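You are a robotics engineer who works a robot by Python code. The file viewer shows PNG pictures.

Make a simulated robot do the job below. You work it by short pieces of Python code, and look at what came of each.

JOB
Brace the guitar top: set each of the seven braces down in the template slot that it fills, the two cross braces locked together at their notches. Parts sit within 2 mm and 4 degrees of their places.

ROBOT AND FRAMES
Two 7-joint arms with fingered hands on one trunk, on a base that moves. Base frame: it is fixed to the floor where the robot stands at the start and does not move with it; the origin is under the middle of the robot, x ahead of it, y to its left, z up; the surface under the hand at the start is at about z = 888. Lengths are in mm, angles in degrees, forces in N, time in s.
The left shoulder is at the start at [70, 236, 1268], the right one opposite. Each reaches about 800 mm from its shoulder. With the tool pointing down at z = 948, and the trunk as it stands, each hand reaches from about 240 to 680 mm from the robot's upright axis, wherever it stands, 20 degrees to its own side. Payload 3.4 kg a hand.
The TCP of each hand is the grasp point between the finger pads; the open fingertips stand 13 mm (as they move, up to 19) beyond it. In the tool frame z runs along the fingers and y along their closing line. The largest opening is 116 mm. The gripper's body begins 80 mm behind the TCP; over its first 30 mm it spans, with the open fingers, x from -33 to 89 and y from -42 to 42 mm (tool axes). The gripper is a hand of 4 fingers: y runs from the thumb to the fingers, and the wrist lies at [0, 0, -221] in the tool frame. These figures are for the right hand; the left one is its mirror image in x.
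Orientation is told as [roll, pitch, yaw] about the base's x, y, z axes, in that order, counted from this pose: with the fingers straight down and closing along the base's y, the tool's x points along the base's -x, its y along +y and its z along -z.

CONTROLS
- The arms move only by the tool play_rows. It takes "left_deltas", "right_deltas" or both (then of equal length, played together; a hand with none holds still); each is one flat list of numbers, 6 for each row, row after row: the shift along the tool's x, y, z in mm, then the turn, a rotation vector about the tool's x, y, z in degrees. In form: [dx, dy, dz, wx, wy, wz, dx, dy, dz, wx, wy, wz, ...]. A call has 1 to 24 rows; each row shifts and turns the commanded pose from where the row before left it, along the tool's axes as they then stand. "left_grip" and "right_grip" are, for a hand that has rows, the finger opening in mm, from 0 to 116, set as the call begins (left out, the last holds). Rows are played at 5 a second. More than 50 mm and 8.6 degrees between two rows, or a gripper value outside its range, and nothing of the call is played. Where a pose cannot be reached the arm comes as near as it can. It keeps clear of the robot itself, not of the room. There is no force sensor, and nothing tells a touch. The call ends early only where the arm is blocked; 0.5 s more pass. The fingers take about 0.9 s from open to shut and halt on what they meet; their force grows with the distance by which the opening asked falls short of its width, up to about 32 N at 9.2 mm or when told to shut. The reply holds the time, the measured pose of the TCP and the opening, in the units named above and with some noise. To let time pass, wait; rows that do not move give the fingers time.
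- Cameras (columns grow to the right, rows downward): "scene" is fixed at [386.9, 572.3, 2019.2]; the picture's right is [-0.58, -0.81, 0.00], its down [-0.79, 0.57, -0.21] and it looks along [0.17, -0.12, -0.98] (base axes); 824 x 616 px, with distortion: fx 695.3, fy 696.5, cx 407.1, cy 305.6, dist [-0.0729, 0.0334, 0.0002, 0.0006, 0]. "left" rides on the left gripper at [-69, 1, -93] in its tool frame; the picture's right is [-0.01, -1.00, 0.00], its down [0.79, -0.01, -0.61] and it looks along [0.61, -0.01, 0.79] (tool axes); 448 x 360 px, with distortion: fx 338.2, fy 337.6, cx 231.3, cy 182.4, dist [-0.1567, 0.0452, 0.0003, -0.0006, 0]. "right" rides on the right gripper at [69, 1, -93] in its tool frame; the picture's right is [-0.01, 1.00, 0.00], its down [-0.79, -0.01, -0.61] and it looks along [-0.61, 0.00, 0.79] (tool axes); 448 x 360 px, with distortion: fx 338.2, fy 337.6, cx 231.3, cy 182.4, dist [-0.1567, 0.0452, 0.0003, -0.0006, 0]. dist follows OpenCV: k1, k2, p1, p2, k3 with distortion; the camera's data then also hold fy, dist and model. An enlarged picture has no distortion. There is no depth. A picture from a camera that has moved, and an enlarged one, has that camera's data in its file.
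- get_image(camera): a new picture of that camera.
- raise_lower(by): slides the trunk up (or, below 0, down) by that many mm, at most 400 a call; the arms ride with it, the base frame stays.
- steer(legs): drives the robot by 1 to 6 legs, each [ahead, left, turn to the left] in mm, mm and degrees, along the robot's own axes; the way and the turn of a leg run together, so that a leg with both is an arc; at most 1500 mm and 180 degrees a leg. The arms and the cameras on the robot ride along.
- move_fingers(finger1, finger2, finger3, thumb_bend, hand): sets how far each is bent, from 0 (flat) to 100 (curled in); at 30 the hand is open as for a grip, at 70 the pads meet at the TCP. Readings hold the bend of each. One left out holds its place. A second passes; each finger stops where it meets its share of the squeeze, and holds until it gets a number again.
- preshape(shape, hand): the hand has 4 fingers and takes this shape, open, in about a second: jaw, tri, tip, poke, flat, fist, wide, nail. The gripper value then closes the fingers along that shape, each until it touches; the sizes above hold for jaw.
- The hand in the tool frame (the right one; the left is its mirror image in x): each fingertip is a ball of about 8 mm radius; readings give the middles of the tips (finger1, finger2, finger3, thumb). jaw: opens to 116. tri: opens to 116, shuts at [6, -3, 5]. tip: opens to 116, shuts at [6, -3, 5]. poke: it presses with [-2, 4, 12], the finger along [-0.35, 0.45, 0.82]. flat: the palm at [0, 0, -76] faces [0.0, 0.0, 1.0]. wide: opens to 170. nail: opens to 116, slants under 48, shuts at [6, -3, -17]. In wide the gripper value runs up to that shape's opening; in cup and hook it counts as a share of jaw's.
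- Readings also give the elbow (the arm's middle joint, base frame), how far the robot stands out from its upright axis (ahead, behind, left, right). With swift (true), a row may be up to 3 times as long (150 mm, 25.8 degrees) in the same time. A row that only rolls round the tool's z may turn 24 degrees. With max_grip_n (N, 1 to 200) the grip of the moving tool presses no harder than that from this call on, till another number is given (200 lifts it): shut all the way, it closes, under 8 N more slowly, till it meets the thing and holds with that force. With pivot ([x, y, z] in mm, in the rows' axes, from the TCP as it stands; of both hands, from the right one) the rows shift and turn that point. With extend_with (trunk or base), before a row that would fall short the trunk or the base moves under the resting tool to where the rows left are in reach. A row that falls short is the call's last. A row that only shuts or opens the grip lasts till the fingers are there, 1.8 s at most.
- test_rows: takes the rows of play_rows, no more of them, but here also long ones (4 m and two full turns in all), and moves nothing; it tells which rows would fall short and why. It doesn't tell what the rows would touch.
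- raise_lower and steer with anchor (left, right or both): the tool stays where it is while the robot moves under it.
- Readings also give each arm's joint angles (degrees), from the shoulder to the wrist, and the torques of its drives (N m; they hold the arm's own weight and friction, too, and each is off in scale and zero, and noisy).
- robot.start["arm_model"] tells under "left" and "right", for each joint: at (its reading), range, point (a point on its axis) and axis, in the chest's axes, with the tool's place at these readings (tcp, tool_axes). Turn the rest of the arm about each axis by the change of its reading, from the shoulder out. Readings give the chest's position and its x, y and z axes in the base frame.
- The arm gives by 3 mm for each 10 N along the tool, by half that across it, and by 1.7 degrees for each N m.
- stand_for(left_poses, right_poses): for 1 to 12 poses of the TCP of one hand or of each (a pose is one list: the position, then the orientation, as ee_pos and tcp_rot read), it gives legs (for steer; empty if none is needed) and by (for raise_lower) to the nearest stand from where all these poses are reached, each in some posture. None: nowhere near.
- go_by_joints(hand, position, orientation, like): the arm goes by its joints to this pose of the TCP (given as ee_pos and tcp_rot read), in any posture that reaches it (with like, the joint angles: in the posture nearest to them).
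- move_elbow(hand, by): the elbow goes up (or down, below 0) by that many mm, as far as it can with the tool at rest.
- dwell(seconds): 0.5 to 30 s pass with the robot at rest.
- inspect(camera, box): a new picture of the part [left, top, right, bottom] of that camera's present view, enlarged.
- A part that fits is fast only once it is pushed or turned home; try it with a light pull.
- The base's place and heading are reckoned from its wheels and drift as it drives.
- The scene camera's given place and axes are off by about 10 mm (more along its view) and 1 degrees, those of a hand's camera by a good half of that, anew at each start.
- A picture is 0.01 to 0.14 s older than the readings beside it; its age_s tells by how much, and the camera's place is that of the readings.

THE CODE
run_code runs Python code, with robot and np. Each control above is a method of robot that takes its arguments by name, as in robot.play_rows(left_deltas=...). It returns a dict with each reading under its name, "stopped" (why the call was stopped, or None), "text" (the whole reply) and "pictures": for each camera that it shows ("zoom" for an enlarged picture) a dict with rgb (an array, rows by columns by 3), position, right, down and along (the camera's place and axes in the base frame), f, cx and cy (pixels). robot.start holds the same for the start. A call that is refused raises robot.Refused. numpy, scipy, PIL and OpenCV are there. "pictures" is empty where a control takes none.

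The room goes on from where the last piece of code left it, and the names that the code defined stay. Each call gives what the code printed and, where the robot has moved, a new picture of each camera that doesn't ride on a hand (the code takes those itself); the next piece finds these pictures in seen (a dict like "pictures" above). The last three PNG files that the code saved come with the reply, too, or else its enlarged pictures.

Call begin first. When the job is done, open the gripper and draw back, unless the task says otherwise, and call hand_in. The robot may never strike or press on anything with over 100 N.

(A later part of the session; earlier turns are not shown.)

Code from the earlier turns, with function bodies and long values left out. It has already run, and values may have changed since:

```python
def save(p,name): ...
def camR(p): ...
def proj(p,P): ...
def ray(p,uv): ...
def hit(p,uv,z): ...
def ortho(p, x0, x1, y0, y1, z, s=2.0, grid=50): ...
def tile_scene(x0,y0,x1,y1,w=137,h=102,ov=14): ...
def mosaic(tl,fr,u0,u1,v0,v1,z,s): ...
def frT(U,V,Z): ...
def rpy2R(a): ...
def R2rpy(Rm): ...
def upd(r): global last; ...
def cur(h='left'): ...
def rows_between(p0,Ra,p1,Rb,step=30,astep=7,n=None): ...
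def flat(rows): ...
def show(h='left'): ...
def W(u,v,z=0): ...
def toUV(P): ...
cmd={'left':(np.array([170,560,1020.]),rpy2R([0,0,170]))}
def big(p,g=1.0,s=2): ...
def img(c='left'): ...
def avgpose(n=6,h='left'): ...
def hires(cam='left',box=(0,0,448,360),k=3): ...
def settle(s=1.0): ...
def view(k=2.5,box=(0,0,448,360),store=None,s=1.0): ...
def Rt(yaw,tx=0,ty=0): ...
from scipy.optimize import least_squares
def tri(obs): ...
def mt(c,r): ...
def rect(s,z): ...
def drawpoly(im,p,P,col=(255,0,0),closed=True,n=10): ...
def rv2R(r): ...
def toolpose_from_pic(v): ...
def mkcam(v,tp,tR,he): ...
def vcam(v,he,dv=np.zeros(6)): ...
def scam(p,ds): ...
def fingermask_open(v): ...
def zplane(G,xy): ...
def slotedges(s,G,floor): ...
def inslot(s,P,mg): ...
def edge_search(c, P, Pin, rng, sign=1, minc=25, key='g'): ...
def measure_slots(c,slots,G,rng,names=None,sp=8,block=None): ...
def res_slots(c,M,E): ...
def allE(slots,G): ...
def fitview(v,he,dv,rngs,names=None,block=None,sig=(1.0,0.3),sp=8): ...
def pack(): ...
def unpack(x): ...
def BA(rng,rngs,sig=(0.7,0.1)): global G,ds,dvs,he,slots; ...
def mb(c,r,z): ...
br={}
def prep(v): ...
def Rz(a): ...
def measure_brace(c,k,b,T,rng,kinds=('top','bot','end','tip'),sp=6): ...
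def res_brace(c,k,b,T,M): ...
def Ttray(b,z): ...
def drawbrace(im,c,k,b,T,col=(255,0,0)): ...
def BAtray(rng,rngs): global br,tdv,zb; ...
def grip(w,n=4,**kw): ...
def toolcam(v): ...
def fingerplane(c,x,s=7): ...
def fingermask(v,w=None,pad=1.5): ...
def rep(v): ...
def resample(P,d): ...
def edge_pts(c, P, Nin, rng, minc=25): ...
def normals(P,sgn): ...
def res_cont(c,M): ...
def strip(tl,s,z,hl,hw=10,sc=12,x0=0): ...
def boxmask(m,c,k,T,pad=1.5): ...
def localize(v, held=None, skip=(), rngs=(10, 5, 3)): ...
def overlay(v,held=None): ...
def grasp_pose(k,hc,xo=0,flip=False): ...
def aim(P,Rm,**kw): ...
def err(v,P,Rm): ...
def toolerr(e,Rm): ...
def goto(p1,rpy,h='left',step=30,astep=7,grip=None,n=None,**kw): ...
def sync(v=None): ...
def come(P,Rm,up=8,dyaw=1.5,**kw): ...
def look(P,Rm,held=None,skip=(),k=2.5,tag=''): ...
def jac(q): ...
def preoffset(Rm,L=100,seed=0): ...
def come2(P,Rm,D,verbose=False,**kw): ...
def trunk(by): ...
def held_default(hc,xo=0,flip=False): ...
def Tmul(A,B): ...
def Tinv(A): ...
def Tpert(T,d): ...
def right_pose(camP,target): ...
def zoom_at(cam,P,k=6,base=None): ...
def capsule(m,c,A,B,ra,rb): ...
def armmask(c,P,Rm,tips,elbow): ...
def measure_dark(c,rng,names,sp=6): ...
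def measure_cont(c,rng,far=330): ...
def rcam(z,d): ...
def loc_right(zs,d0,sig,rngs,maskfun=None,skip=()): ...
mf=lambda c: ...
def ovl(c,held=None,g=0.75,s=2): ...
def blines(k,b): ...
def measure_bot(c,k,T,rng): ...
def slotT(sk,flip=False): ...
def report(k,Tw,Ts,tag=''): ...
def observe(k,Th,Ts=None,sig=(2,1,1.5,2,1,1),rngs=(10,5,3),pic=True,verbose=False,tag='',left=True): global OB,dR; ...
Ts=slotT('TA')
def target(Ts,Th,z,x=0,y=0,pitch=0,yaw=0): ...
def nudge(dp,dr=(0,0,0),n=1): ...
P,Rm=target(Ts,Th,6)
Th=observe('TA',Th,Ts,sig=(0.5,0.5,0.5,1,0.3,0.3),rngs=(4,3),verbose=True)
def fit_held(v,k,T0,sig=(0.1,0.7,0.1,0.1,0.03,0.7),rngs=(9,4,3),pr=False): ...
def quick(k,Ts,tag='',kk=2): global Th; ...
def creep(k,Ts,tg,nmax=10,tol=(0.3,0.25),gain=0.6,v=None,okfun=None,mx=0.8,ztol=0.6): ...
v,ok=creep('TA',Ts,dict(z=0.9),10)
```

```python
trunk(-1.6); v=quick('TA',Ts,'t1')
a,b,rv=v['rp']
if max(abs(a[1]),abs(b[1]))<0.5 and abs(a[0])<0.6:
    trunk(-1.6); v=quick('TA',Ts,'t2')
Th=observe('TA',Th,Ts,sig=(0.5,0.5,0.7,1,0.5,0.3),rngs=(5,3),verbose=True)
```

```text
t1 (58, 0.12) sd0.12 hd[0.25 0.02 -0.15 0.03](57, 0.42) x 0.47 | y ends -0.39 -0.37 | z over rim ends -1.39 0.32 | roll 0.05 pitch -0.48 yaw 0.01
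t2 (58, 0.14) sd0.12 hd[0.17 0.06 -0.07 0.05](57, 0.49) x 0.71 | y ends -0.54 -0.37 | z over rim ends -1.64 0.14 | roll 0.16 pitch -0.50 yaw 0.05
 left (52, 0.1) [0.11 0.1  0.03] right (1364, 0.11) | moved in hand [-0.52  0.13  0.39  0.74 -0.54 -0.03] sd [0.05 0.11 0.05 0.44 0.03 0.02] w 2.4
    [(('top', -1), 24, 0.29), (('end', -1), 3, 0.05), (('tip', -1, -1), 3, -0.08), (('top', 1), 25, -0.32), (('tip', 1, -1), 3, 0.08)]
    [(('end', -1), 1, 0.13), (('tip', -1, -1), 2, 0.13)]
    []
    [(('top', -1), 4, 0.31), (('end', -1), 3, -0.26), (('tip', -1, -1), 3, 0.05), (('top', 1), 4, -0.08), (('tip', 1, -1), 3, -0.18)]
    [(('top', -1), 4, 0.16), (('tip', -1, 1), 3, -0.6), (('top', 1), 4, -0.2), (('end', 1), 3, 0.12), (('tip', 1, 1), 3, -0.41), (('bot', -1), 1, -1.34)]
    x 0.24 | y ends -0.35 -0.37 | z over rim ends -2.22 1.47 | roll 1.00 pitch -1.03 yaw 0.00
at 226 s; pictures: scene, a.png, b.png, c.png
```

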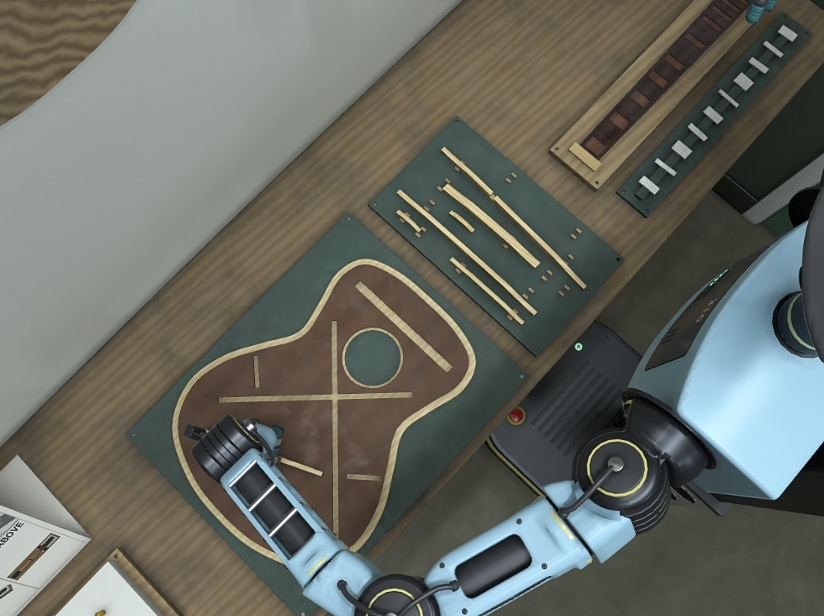

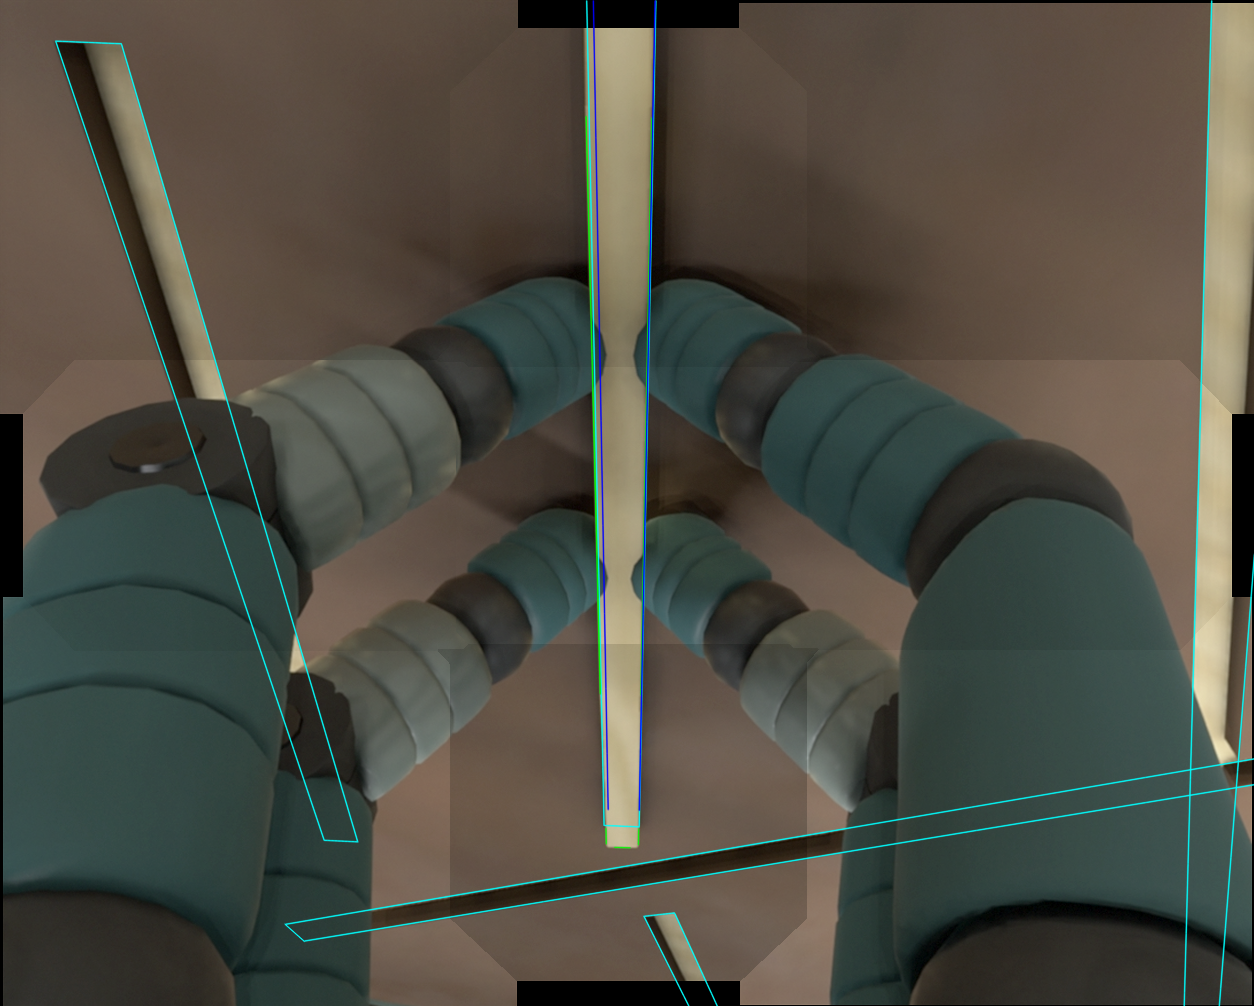

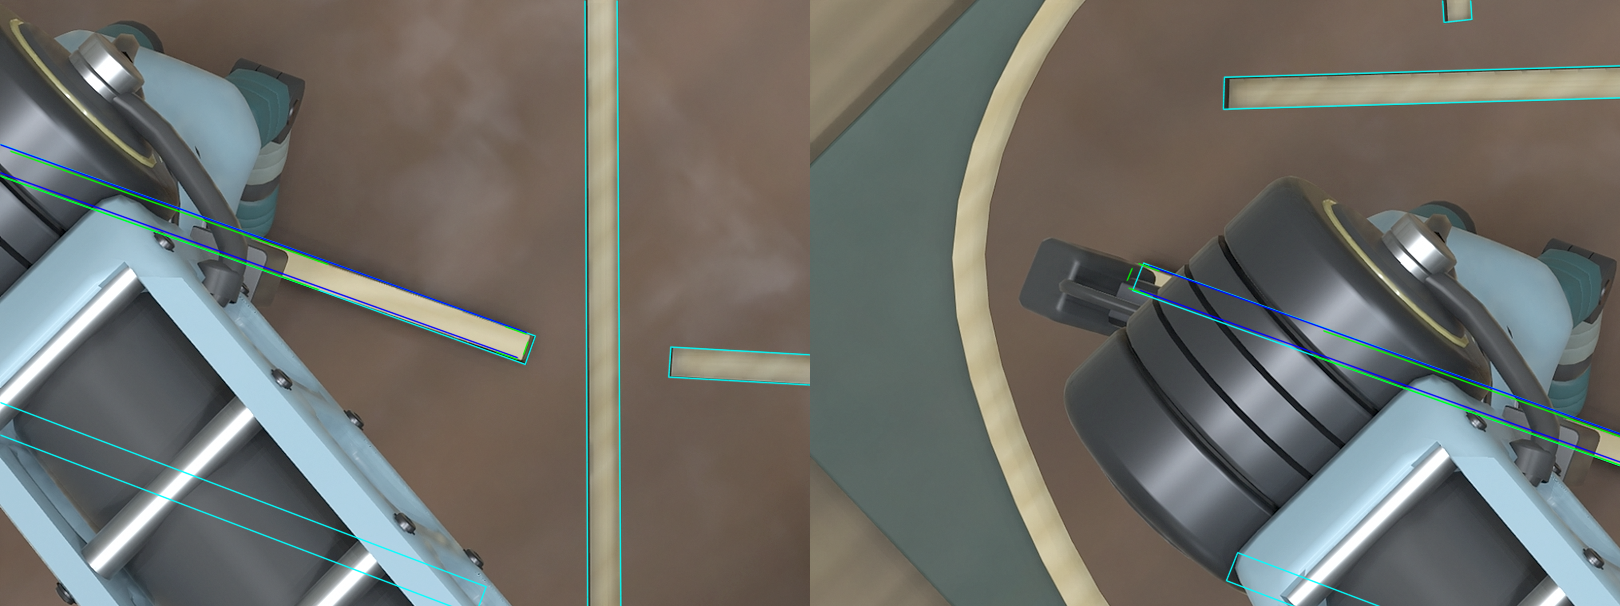

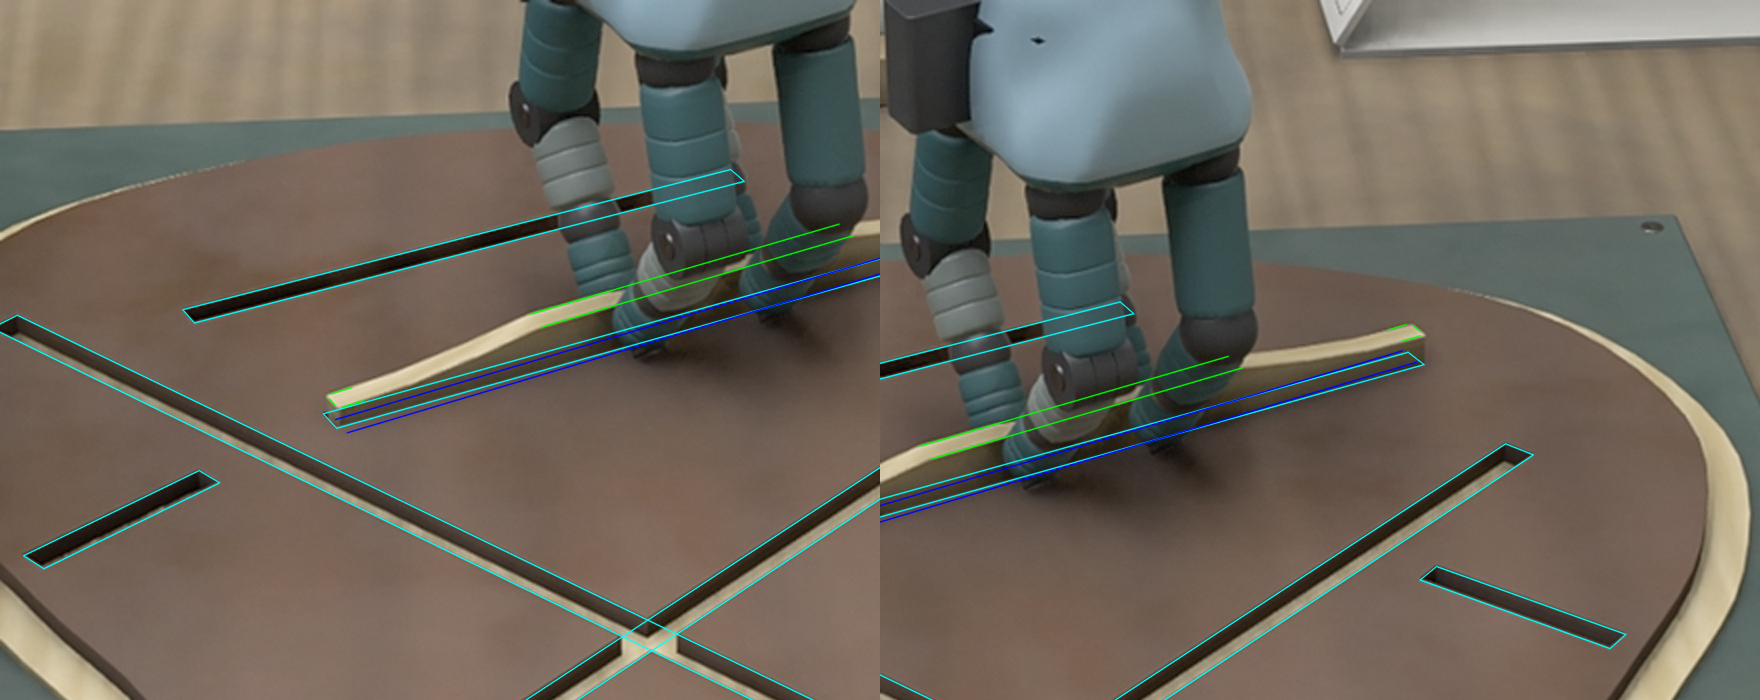

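```python
def snudge(Ts,x=0,y=0,z=0,roll=0,pitch=0,yaw=0): return nudge(Ts[0]@np.array([x,y,z],float),Ts[0]@np.array([roll,pitch,yaw],float))
def lite(k,Ts,tag='',pic=False):
    global Th
    Th=observe(k,Th,Ts,sig=(0.7,0.5,0.7,0.7,0.7,0.4),rngs=(6,3),pic=pic,tag=tag); v=OB['v']
    Tr=Tmul(Tinv(Ts),(v['R'],v['P'])); print('    tcp over rim %.2f'%Tr[1][2],'in hand',Th[1].round(2),'tips z',v['tips'][:,2])
    return OB['rep']
snudge(Ts,y=0.6,x=-0.2,pitch=0.3); lite('TA',Ts,pic=True);
```

```text
left (53, 0.1) [0.11 0.1  0.03] right (1359, 0.11) | moved in hand [ 0.02  0.02  0.01  0.09 -0.38  0.04] sd [0.05 0.1  0.05 0.39 0.03 0.02] w 2.4
    x 0.27 | y ends -0.28 -0.30 | z over rim ends -2.29 1.39 | roll 0.88 pitch -1.03 yaw 0.00
    tcp over rim 14.13 in hand [-0.08 -0.44 14.58] tips z [4.4 4.1 4.3 5.6]
at 227 s; pictures: scene, a.png, b.png, c.png
```

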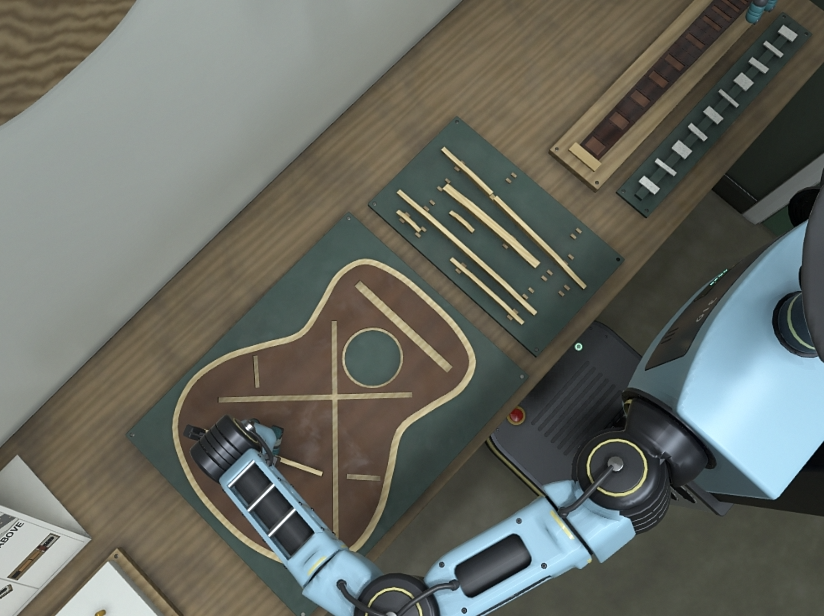

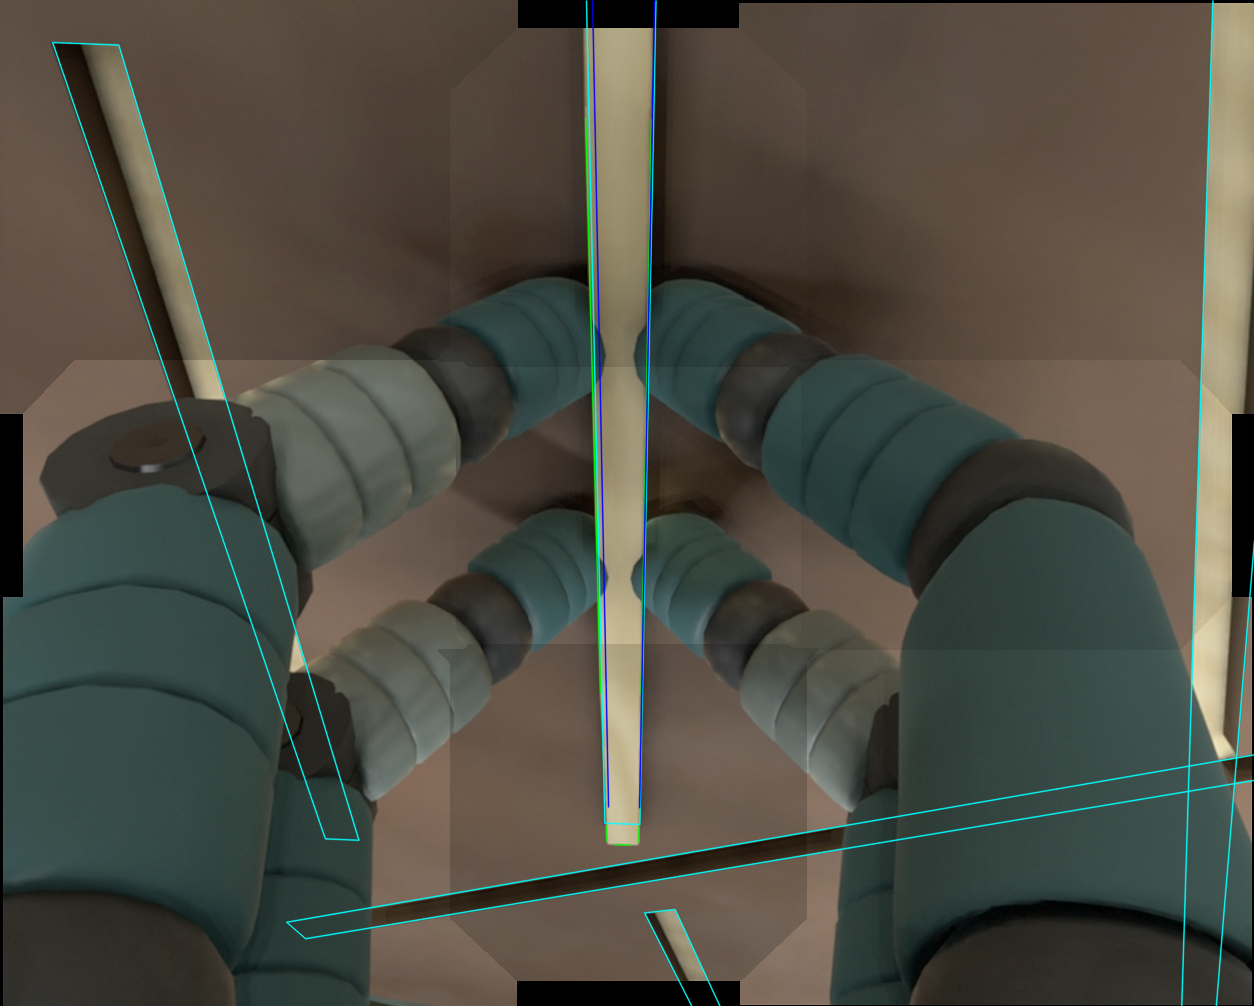

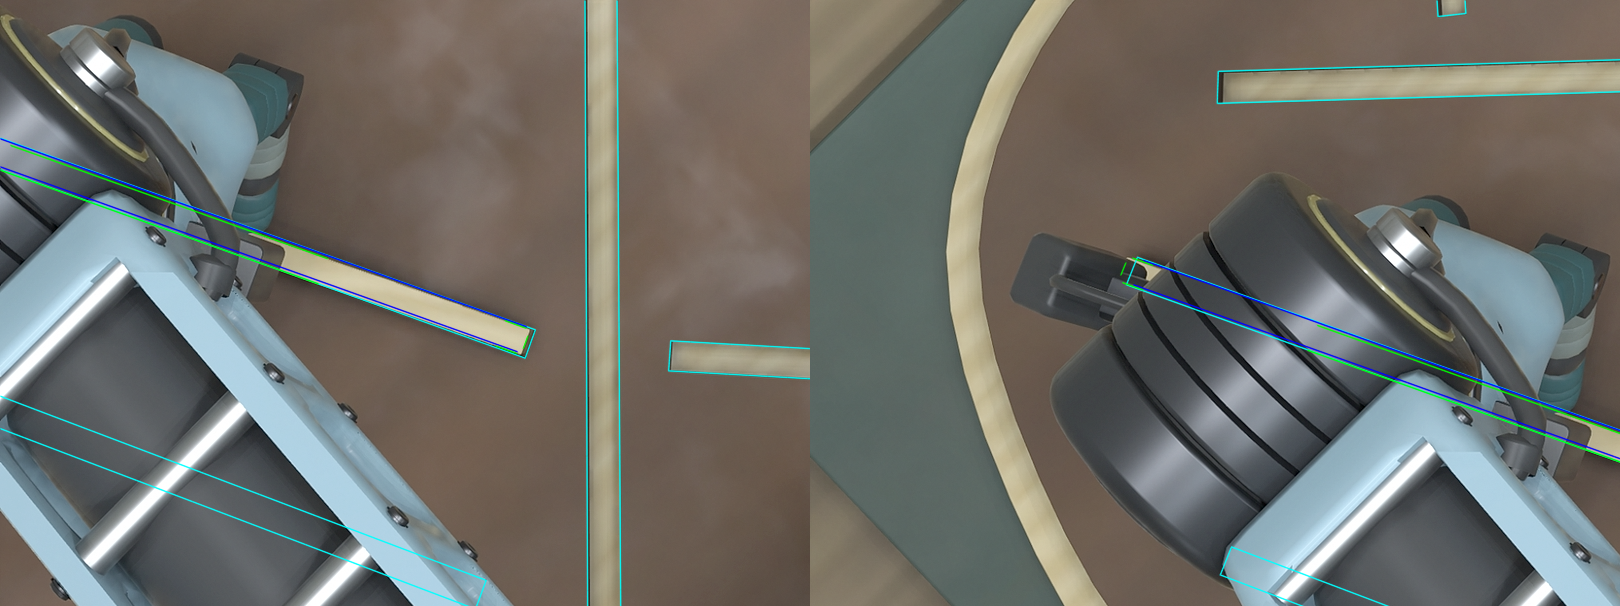

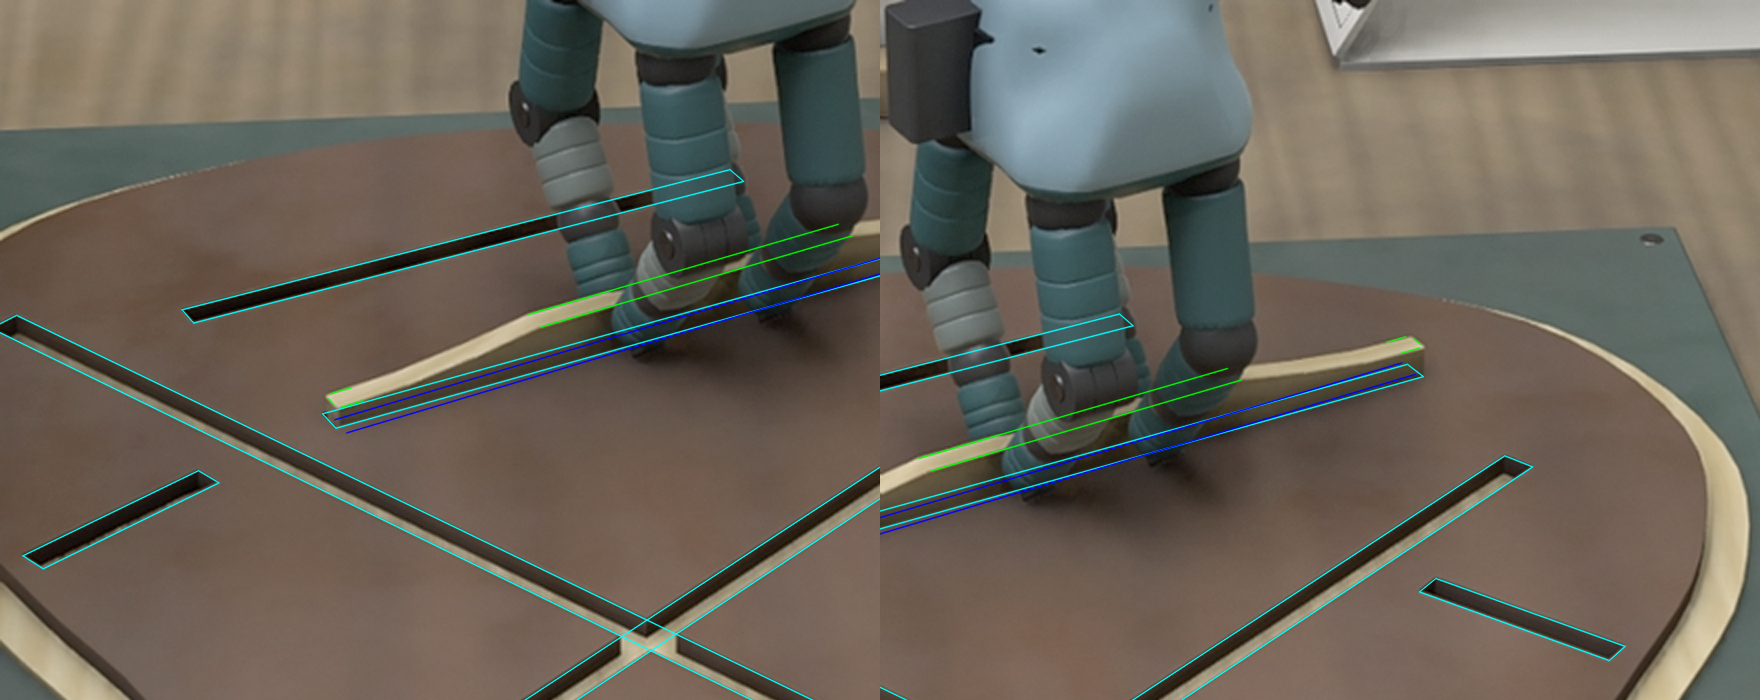

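```python
snudge(Ts,z=1.2); snudge(Ts,y=0.4); lite('TA',Ts);
z=OB['zr'][0]; 
```

```text
left (55, 0.11) [0.11 0.11 0.03] right (1362, 0.11) | moved in hand [-0.02 -0.07 -0.06 -0.19  0.71 -0.06] sd [0.05 0.1  0.05 0.4  0.03 0.02] w 2.4
    x -0.23 | y ends 0.48 0.35 | z over rim ends -0.57 0.09 | roll 0.70 pitch -0.18 yaw -0.03
    tcp over rim 14.41 in hand [-0.06 -0.51 14.65] tips z [4.4 4.1 4.3 5.6]
at 229 s; pictures: scene, 901_zoom.png, 902_zoom.png, 903_zoom.png
```

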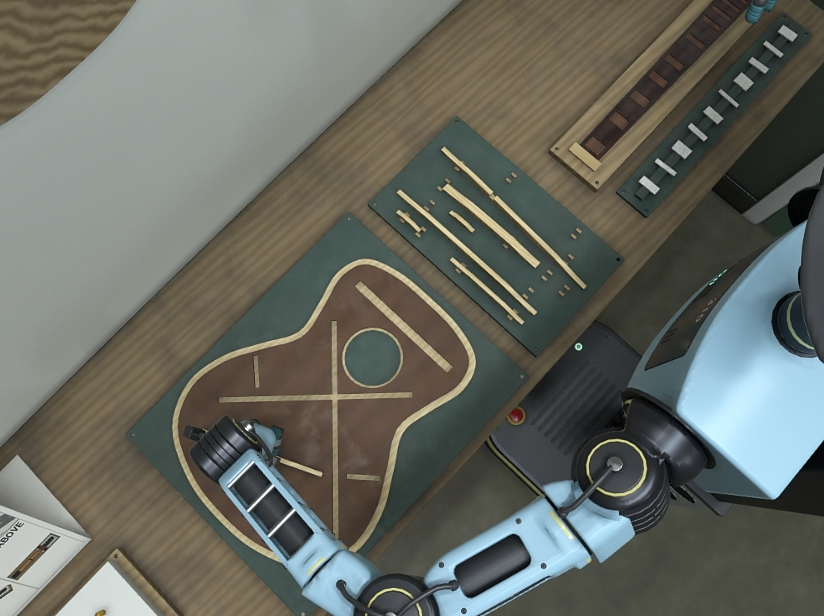

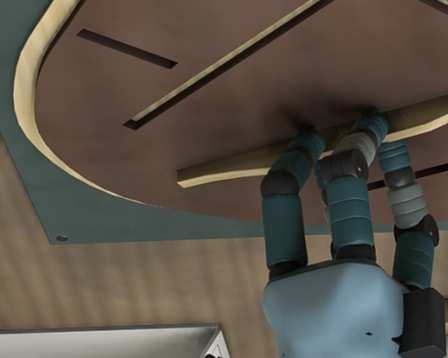

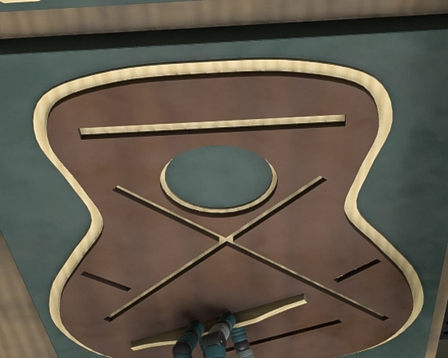

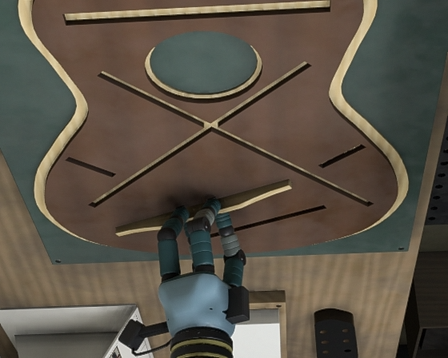

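```python
snudge(Ts,y=-0.35,x=0.1); a,b,rv=lite('TA',Ts)
if abs(a[1])<0.35 and abs(b[1])<0.35:
    trunk(-1.5); lite('TA',Ts)
save(np.hstack([ovl(c,('TA',OB['Tw']),s=2)[::-1,::-1][:700,:880] for c in OB['zr']]),'c.png')
```

```text
left (55, 0.13) [0.11 0.11 0.03] right (1363, 0.11) | moved in hand [ 0.01  0.02 -0.01  0.08  0.02 -0.  ] sd [0.05 0.1  0.05 0.39 0.04 0.02] w 2.4
    x -0.21 | y ends 0.50 0.36 | z over rim ends -0.55 0.05 | roll 0.77 pitch -0.17 yaw -0.04
    tcp over rim 14.41 in hand [-0.06 -0.49 14.65] tips z [4.4 4.1 4.3 5.6]
at 230 s; pictures: scene, c.png
```

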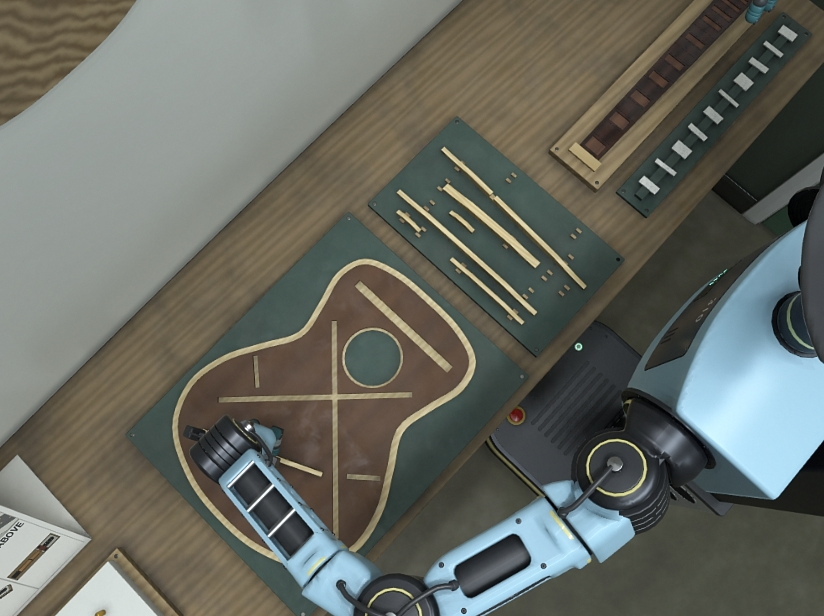

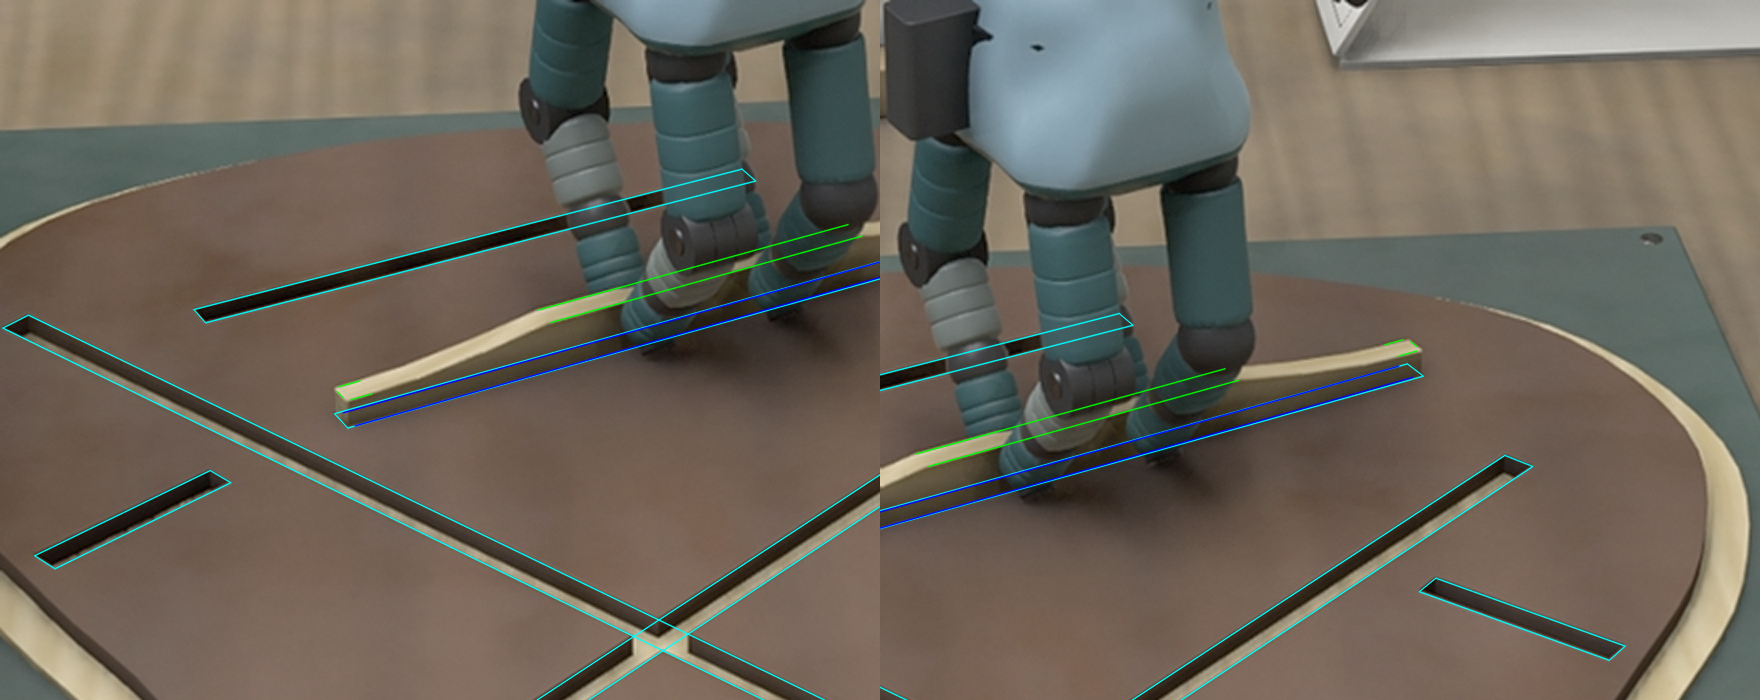

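```python
def path(Ts,pts):
    # pts: offsets (x,y,z,roll,pitch,yaw) in the slot frame from the present command, one row each
    p0,Ra=cmd['left']; p,Rc=p0,Ra; rows=[]
    for q in pts:
        q=np.r_[q,np.zeros(6-len(q))]; p1=p0+Ts[0]@q[:3]; R1=rv2R(Ts[0]@q[3:])@Ra; rows+=rows_between(p,Rc,p1,R1,n=1); p,Rc=p1,R1
    for i in range(0,len(rows),24):
        r=upd(robot.play_rows(left_deltas=flat(rows[i:i+24])))
        if r['stopped']: print(r['text']); sync(); raise RuntimeError('stopped')
    cmd['left']=(p,Rc)
def wiggle(Ts,dz=0,ay=1.0,ax=0,ayaw=0,end=(0,0),n=16,per=4):
    pts=[]
    for i in range(1,n+1):
        a=1-0.7*i/n if i<n else 0; ph=2*np.pi*i/per; u=min(1,i/(n*0.6))
        pts.append([end[0]*u+ax*a*np.sin(ph*0.5),end[1]*u-ay*a*np.sin(ph),dz*u,0,0,ayaw*a*np.sin(ph*0.75)])
    path(Ts,pts)
wiggle(Ts,dz=-1.5,ay=1.0,end=(0,-0.15)); lite('TA',Ts)
save(np.hstack([ovl(c,('TA',OB['Tw']),s=2)[::-1,::-1][:700,:880] for c in OB['zr']]),'c.png')
```

```text
left (56, 0.08) [0.11 0.11 0.04] right (1367, 0.11) | moved in hand [-0.01  0.06  0.02  0.14  0.02  0.1 ] sd [0.03 0.09 0.05 0.39 0.03 0.02] w 2.9
    x -0.45 | y ends -0.27 -0.11 | z over rim ends -0.95 -0.11 | roll 0.90 pitch -0.23 yaw 0.05
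    tcp over rim 14.11 in hand [-0.05 -0.43 14.64] tips z [4.4 4.1 4.3 4.9]
at 235 s; pictures: scene, c.png
```

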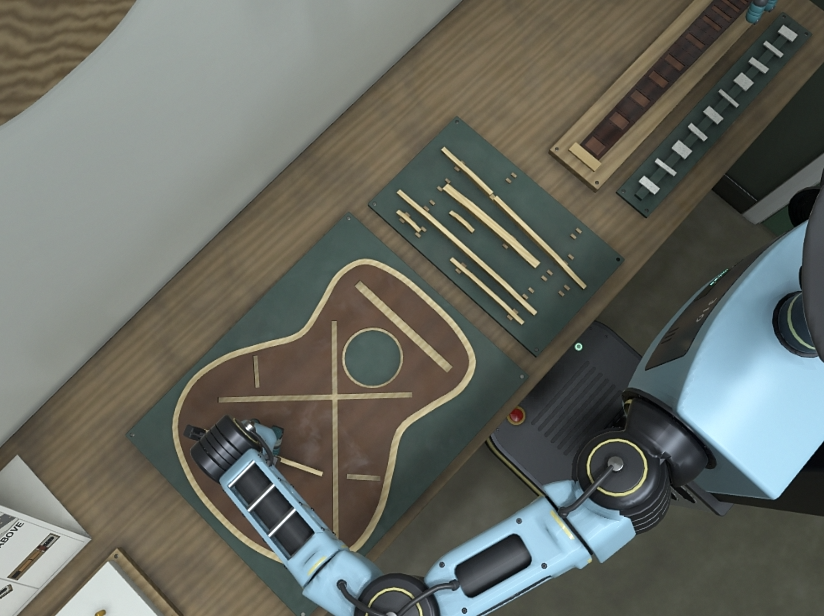

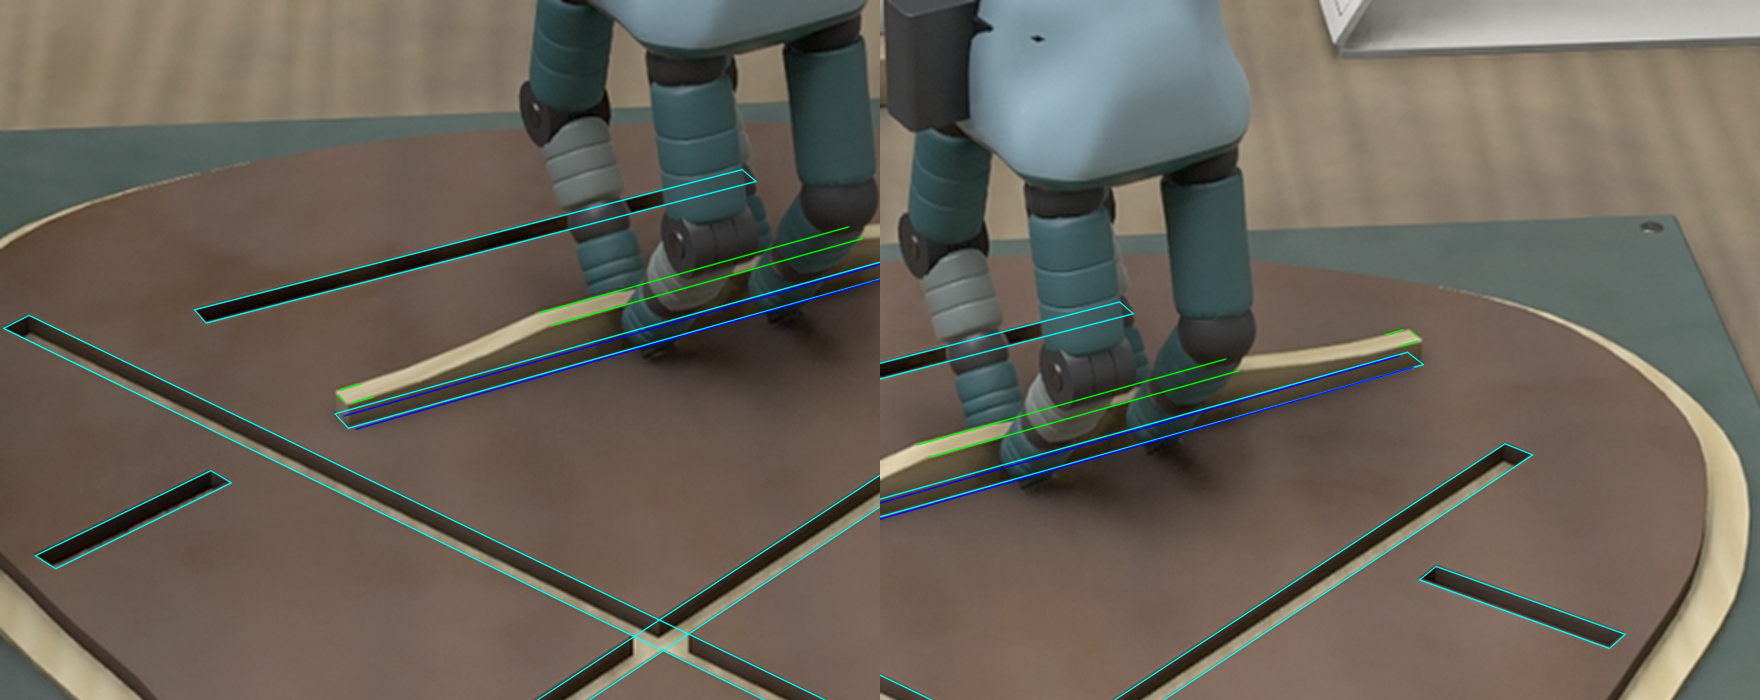

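```python
r=grip(9,6); print(r['left_gripper_width'],r['left_fingertips'])
Th=Tpert(Th,np.array([0.3,0.2,-4.6,0,0.2,0]))
Th=observe('TA',Th,Ts,sig=(0.7,0.5,3,1.5,1,0.4),rngs=(9,5,3),verbose=True)
```

```text
10.1 [[-18.7, 11.6, 3.7], [19.5, 12.5, 4.5], [18.3, -11.2, 3.7], [-18.6, -10.1, 4.0]]
 left (53, 0.11) [0.12 0.12 0.04] right (1378, 0.1) | moved in hand [ 0.08 -0.3   0.3  -0.72 -0.13 -0.34] sd [0.03 0.1  0.05 0.44 0.03 0.02] w 9.2
    [(('top', -1), 32, 0.14), (('end', -1), 3, -0.06), (('tip', -1, -1), 3, 0.36), (('top', 1), 31, -0.25), (('tip', 1, -1), 3, 0.16)]
    [(('end', -1), 2, 0.08), (('tip', -1, -1), 3, 0.05)]
    []
    [(('top', -1), 4, 0.4), (('end', -1), 3, -0.25), (('tip', -1, -1), 3, 0.11), (('top', 1), 4, -0.02), (('tip', 1, -1), 3, -0.2)]
    [(('top', -1), 4, 0.18), (('tip', -1, 1), 3, -0.48), (('top', 1), 4, -0.24), (('end', 1), 3, 0.1), (('tip', 1, 1), 3, -0.42)]
    x -0.27 | y ends 0.42 -0.42 | z over rim ends -5.05 -4.65 | roll 0.23 pitch -0.11 yaw -0.24
at 238 s; pictures: scene, a.png, b.png, c.png
```

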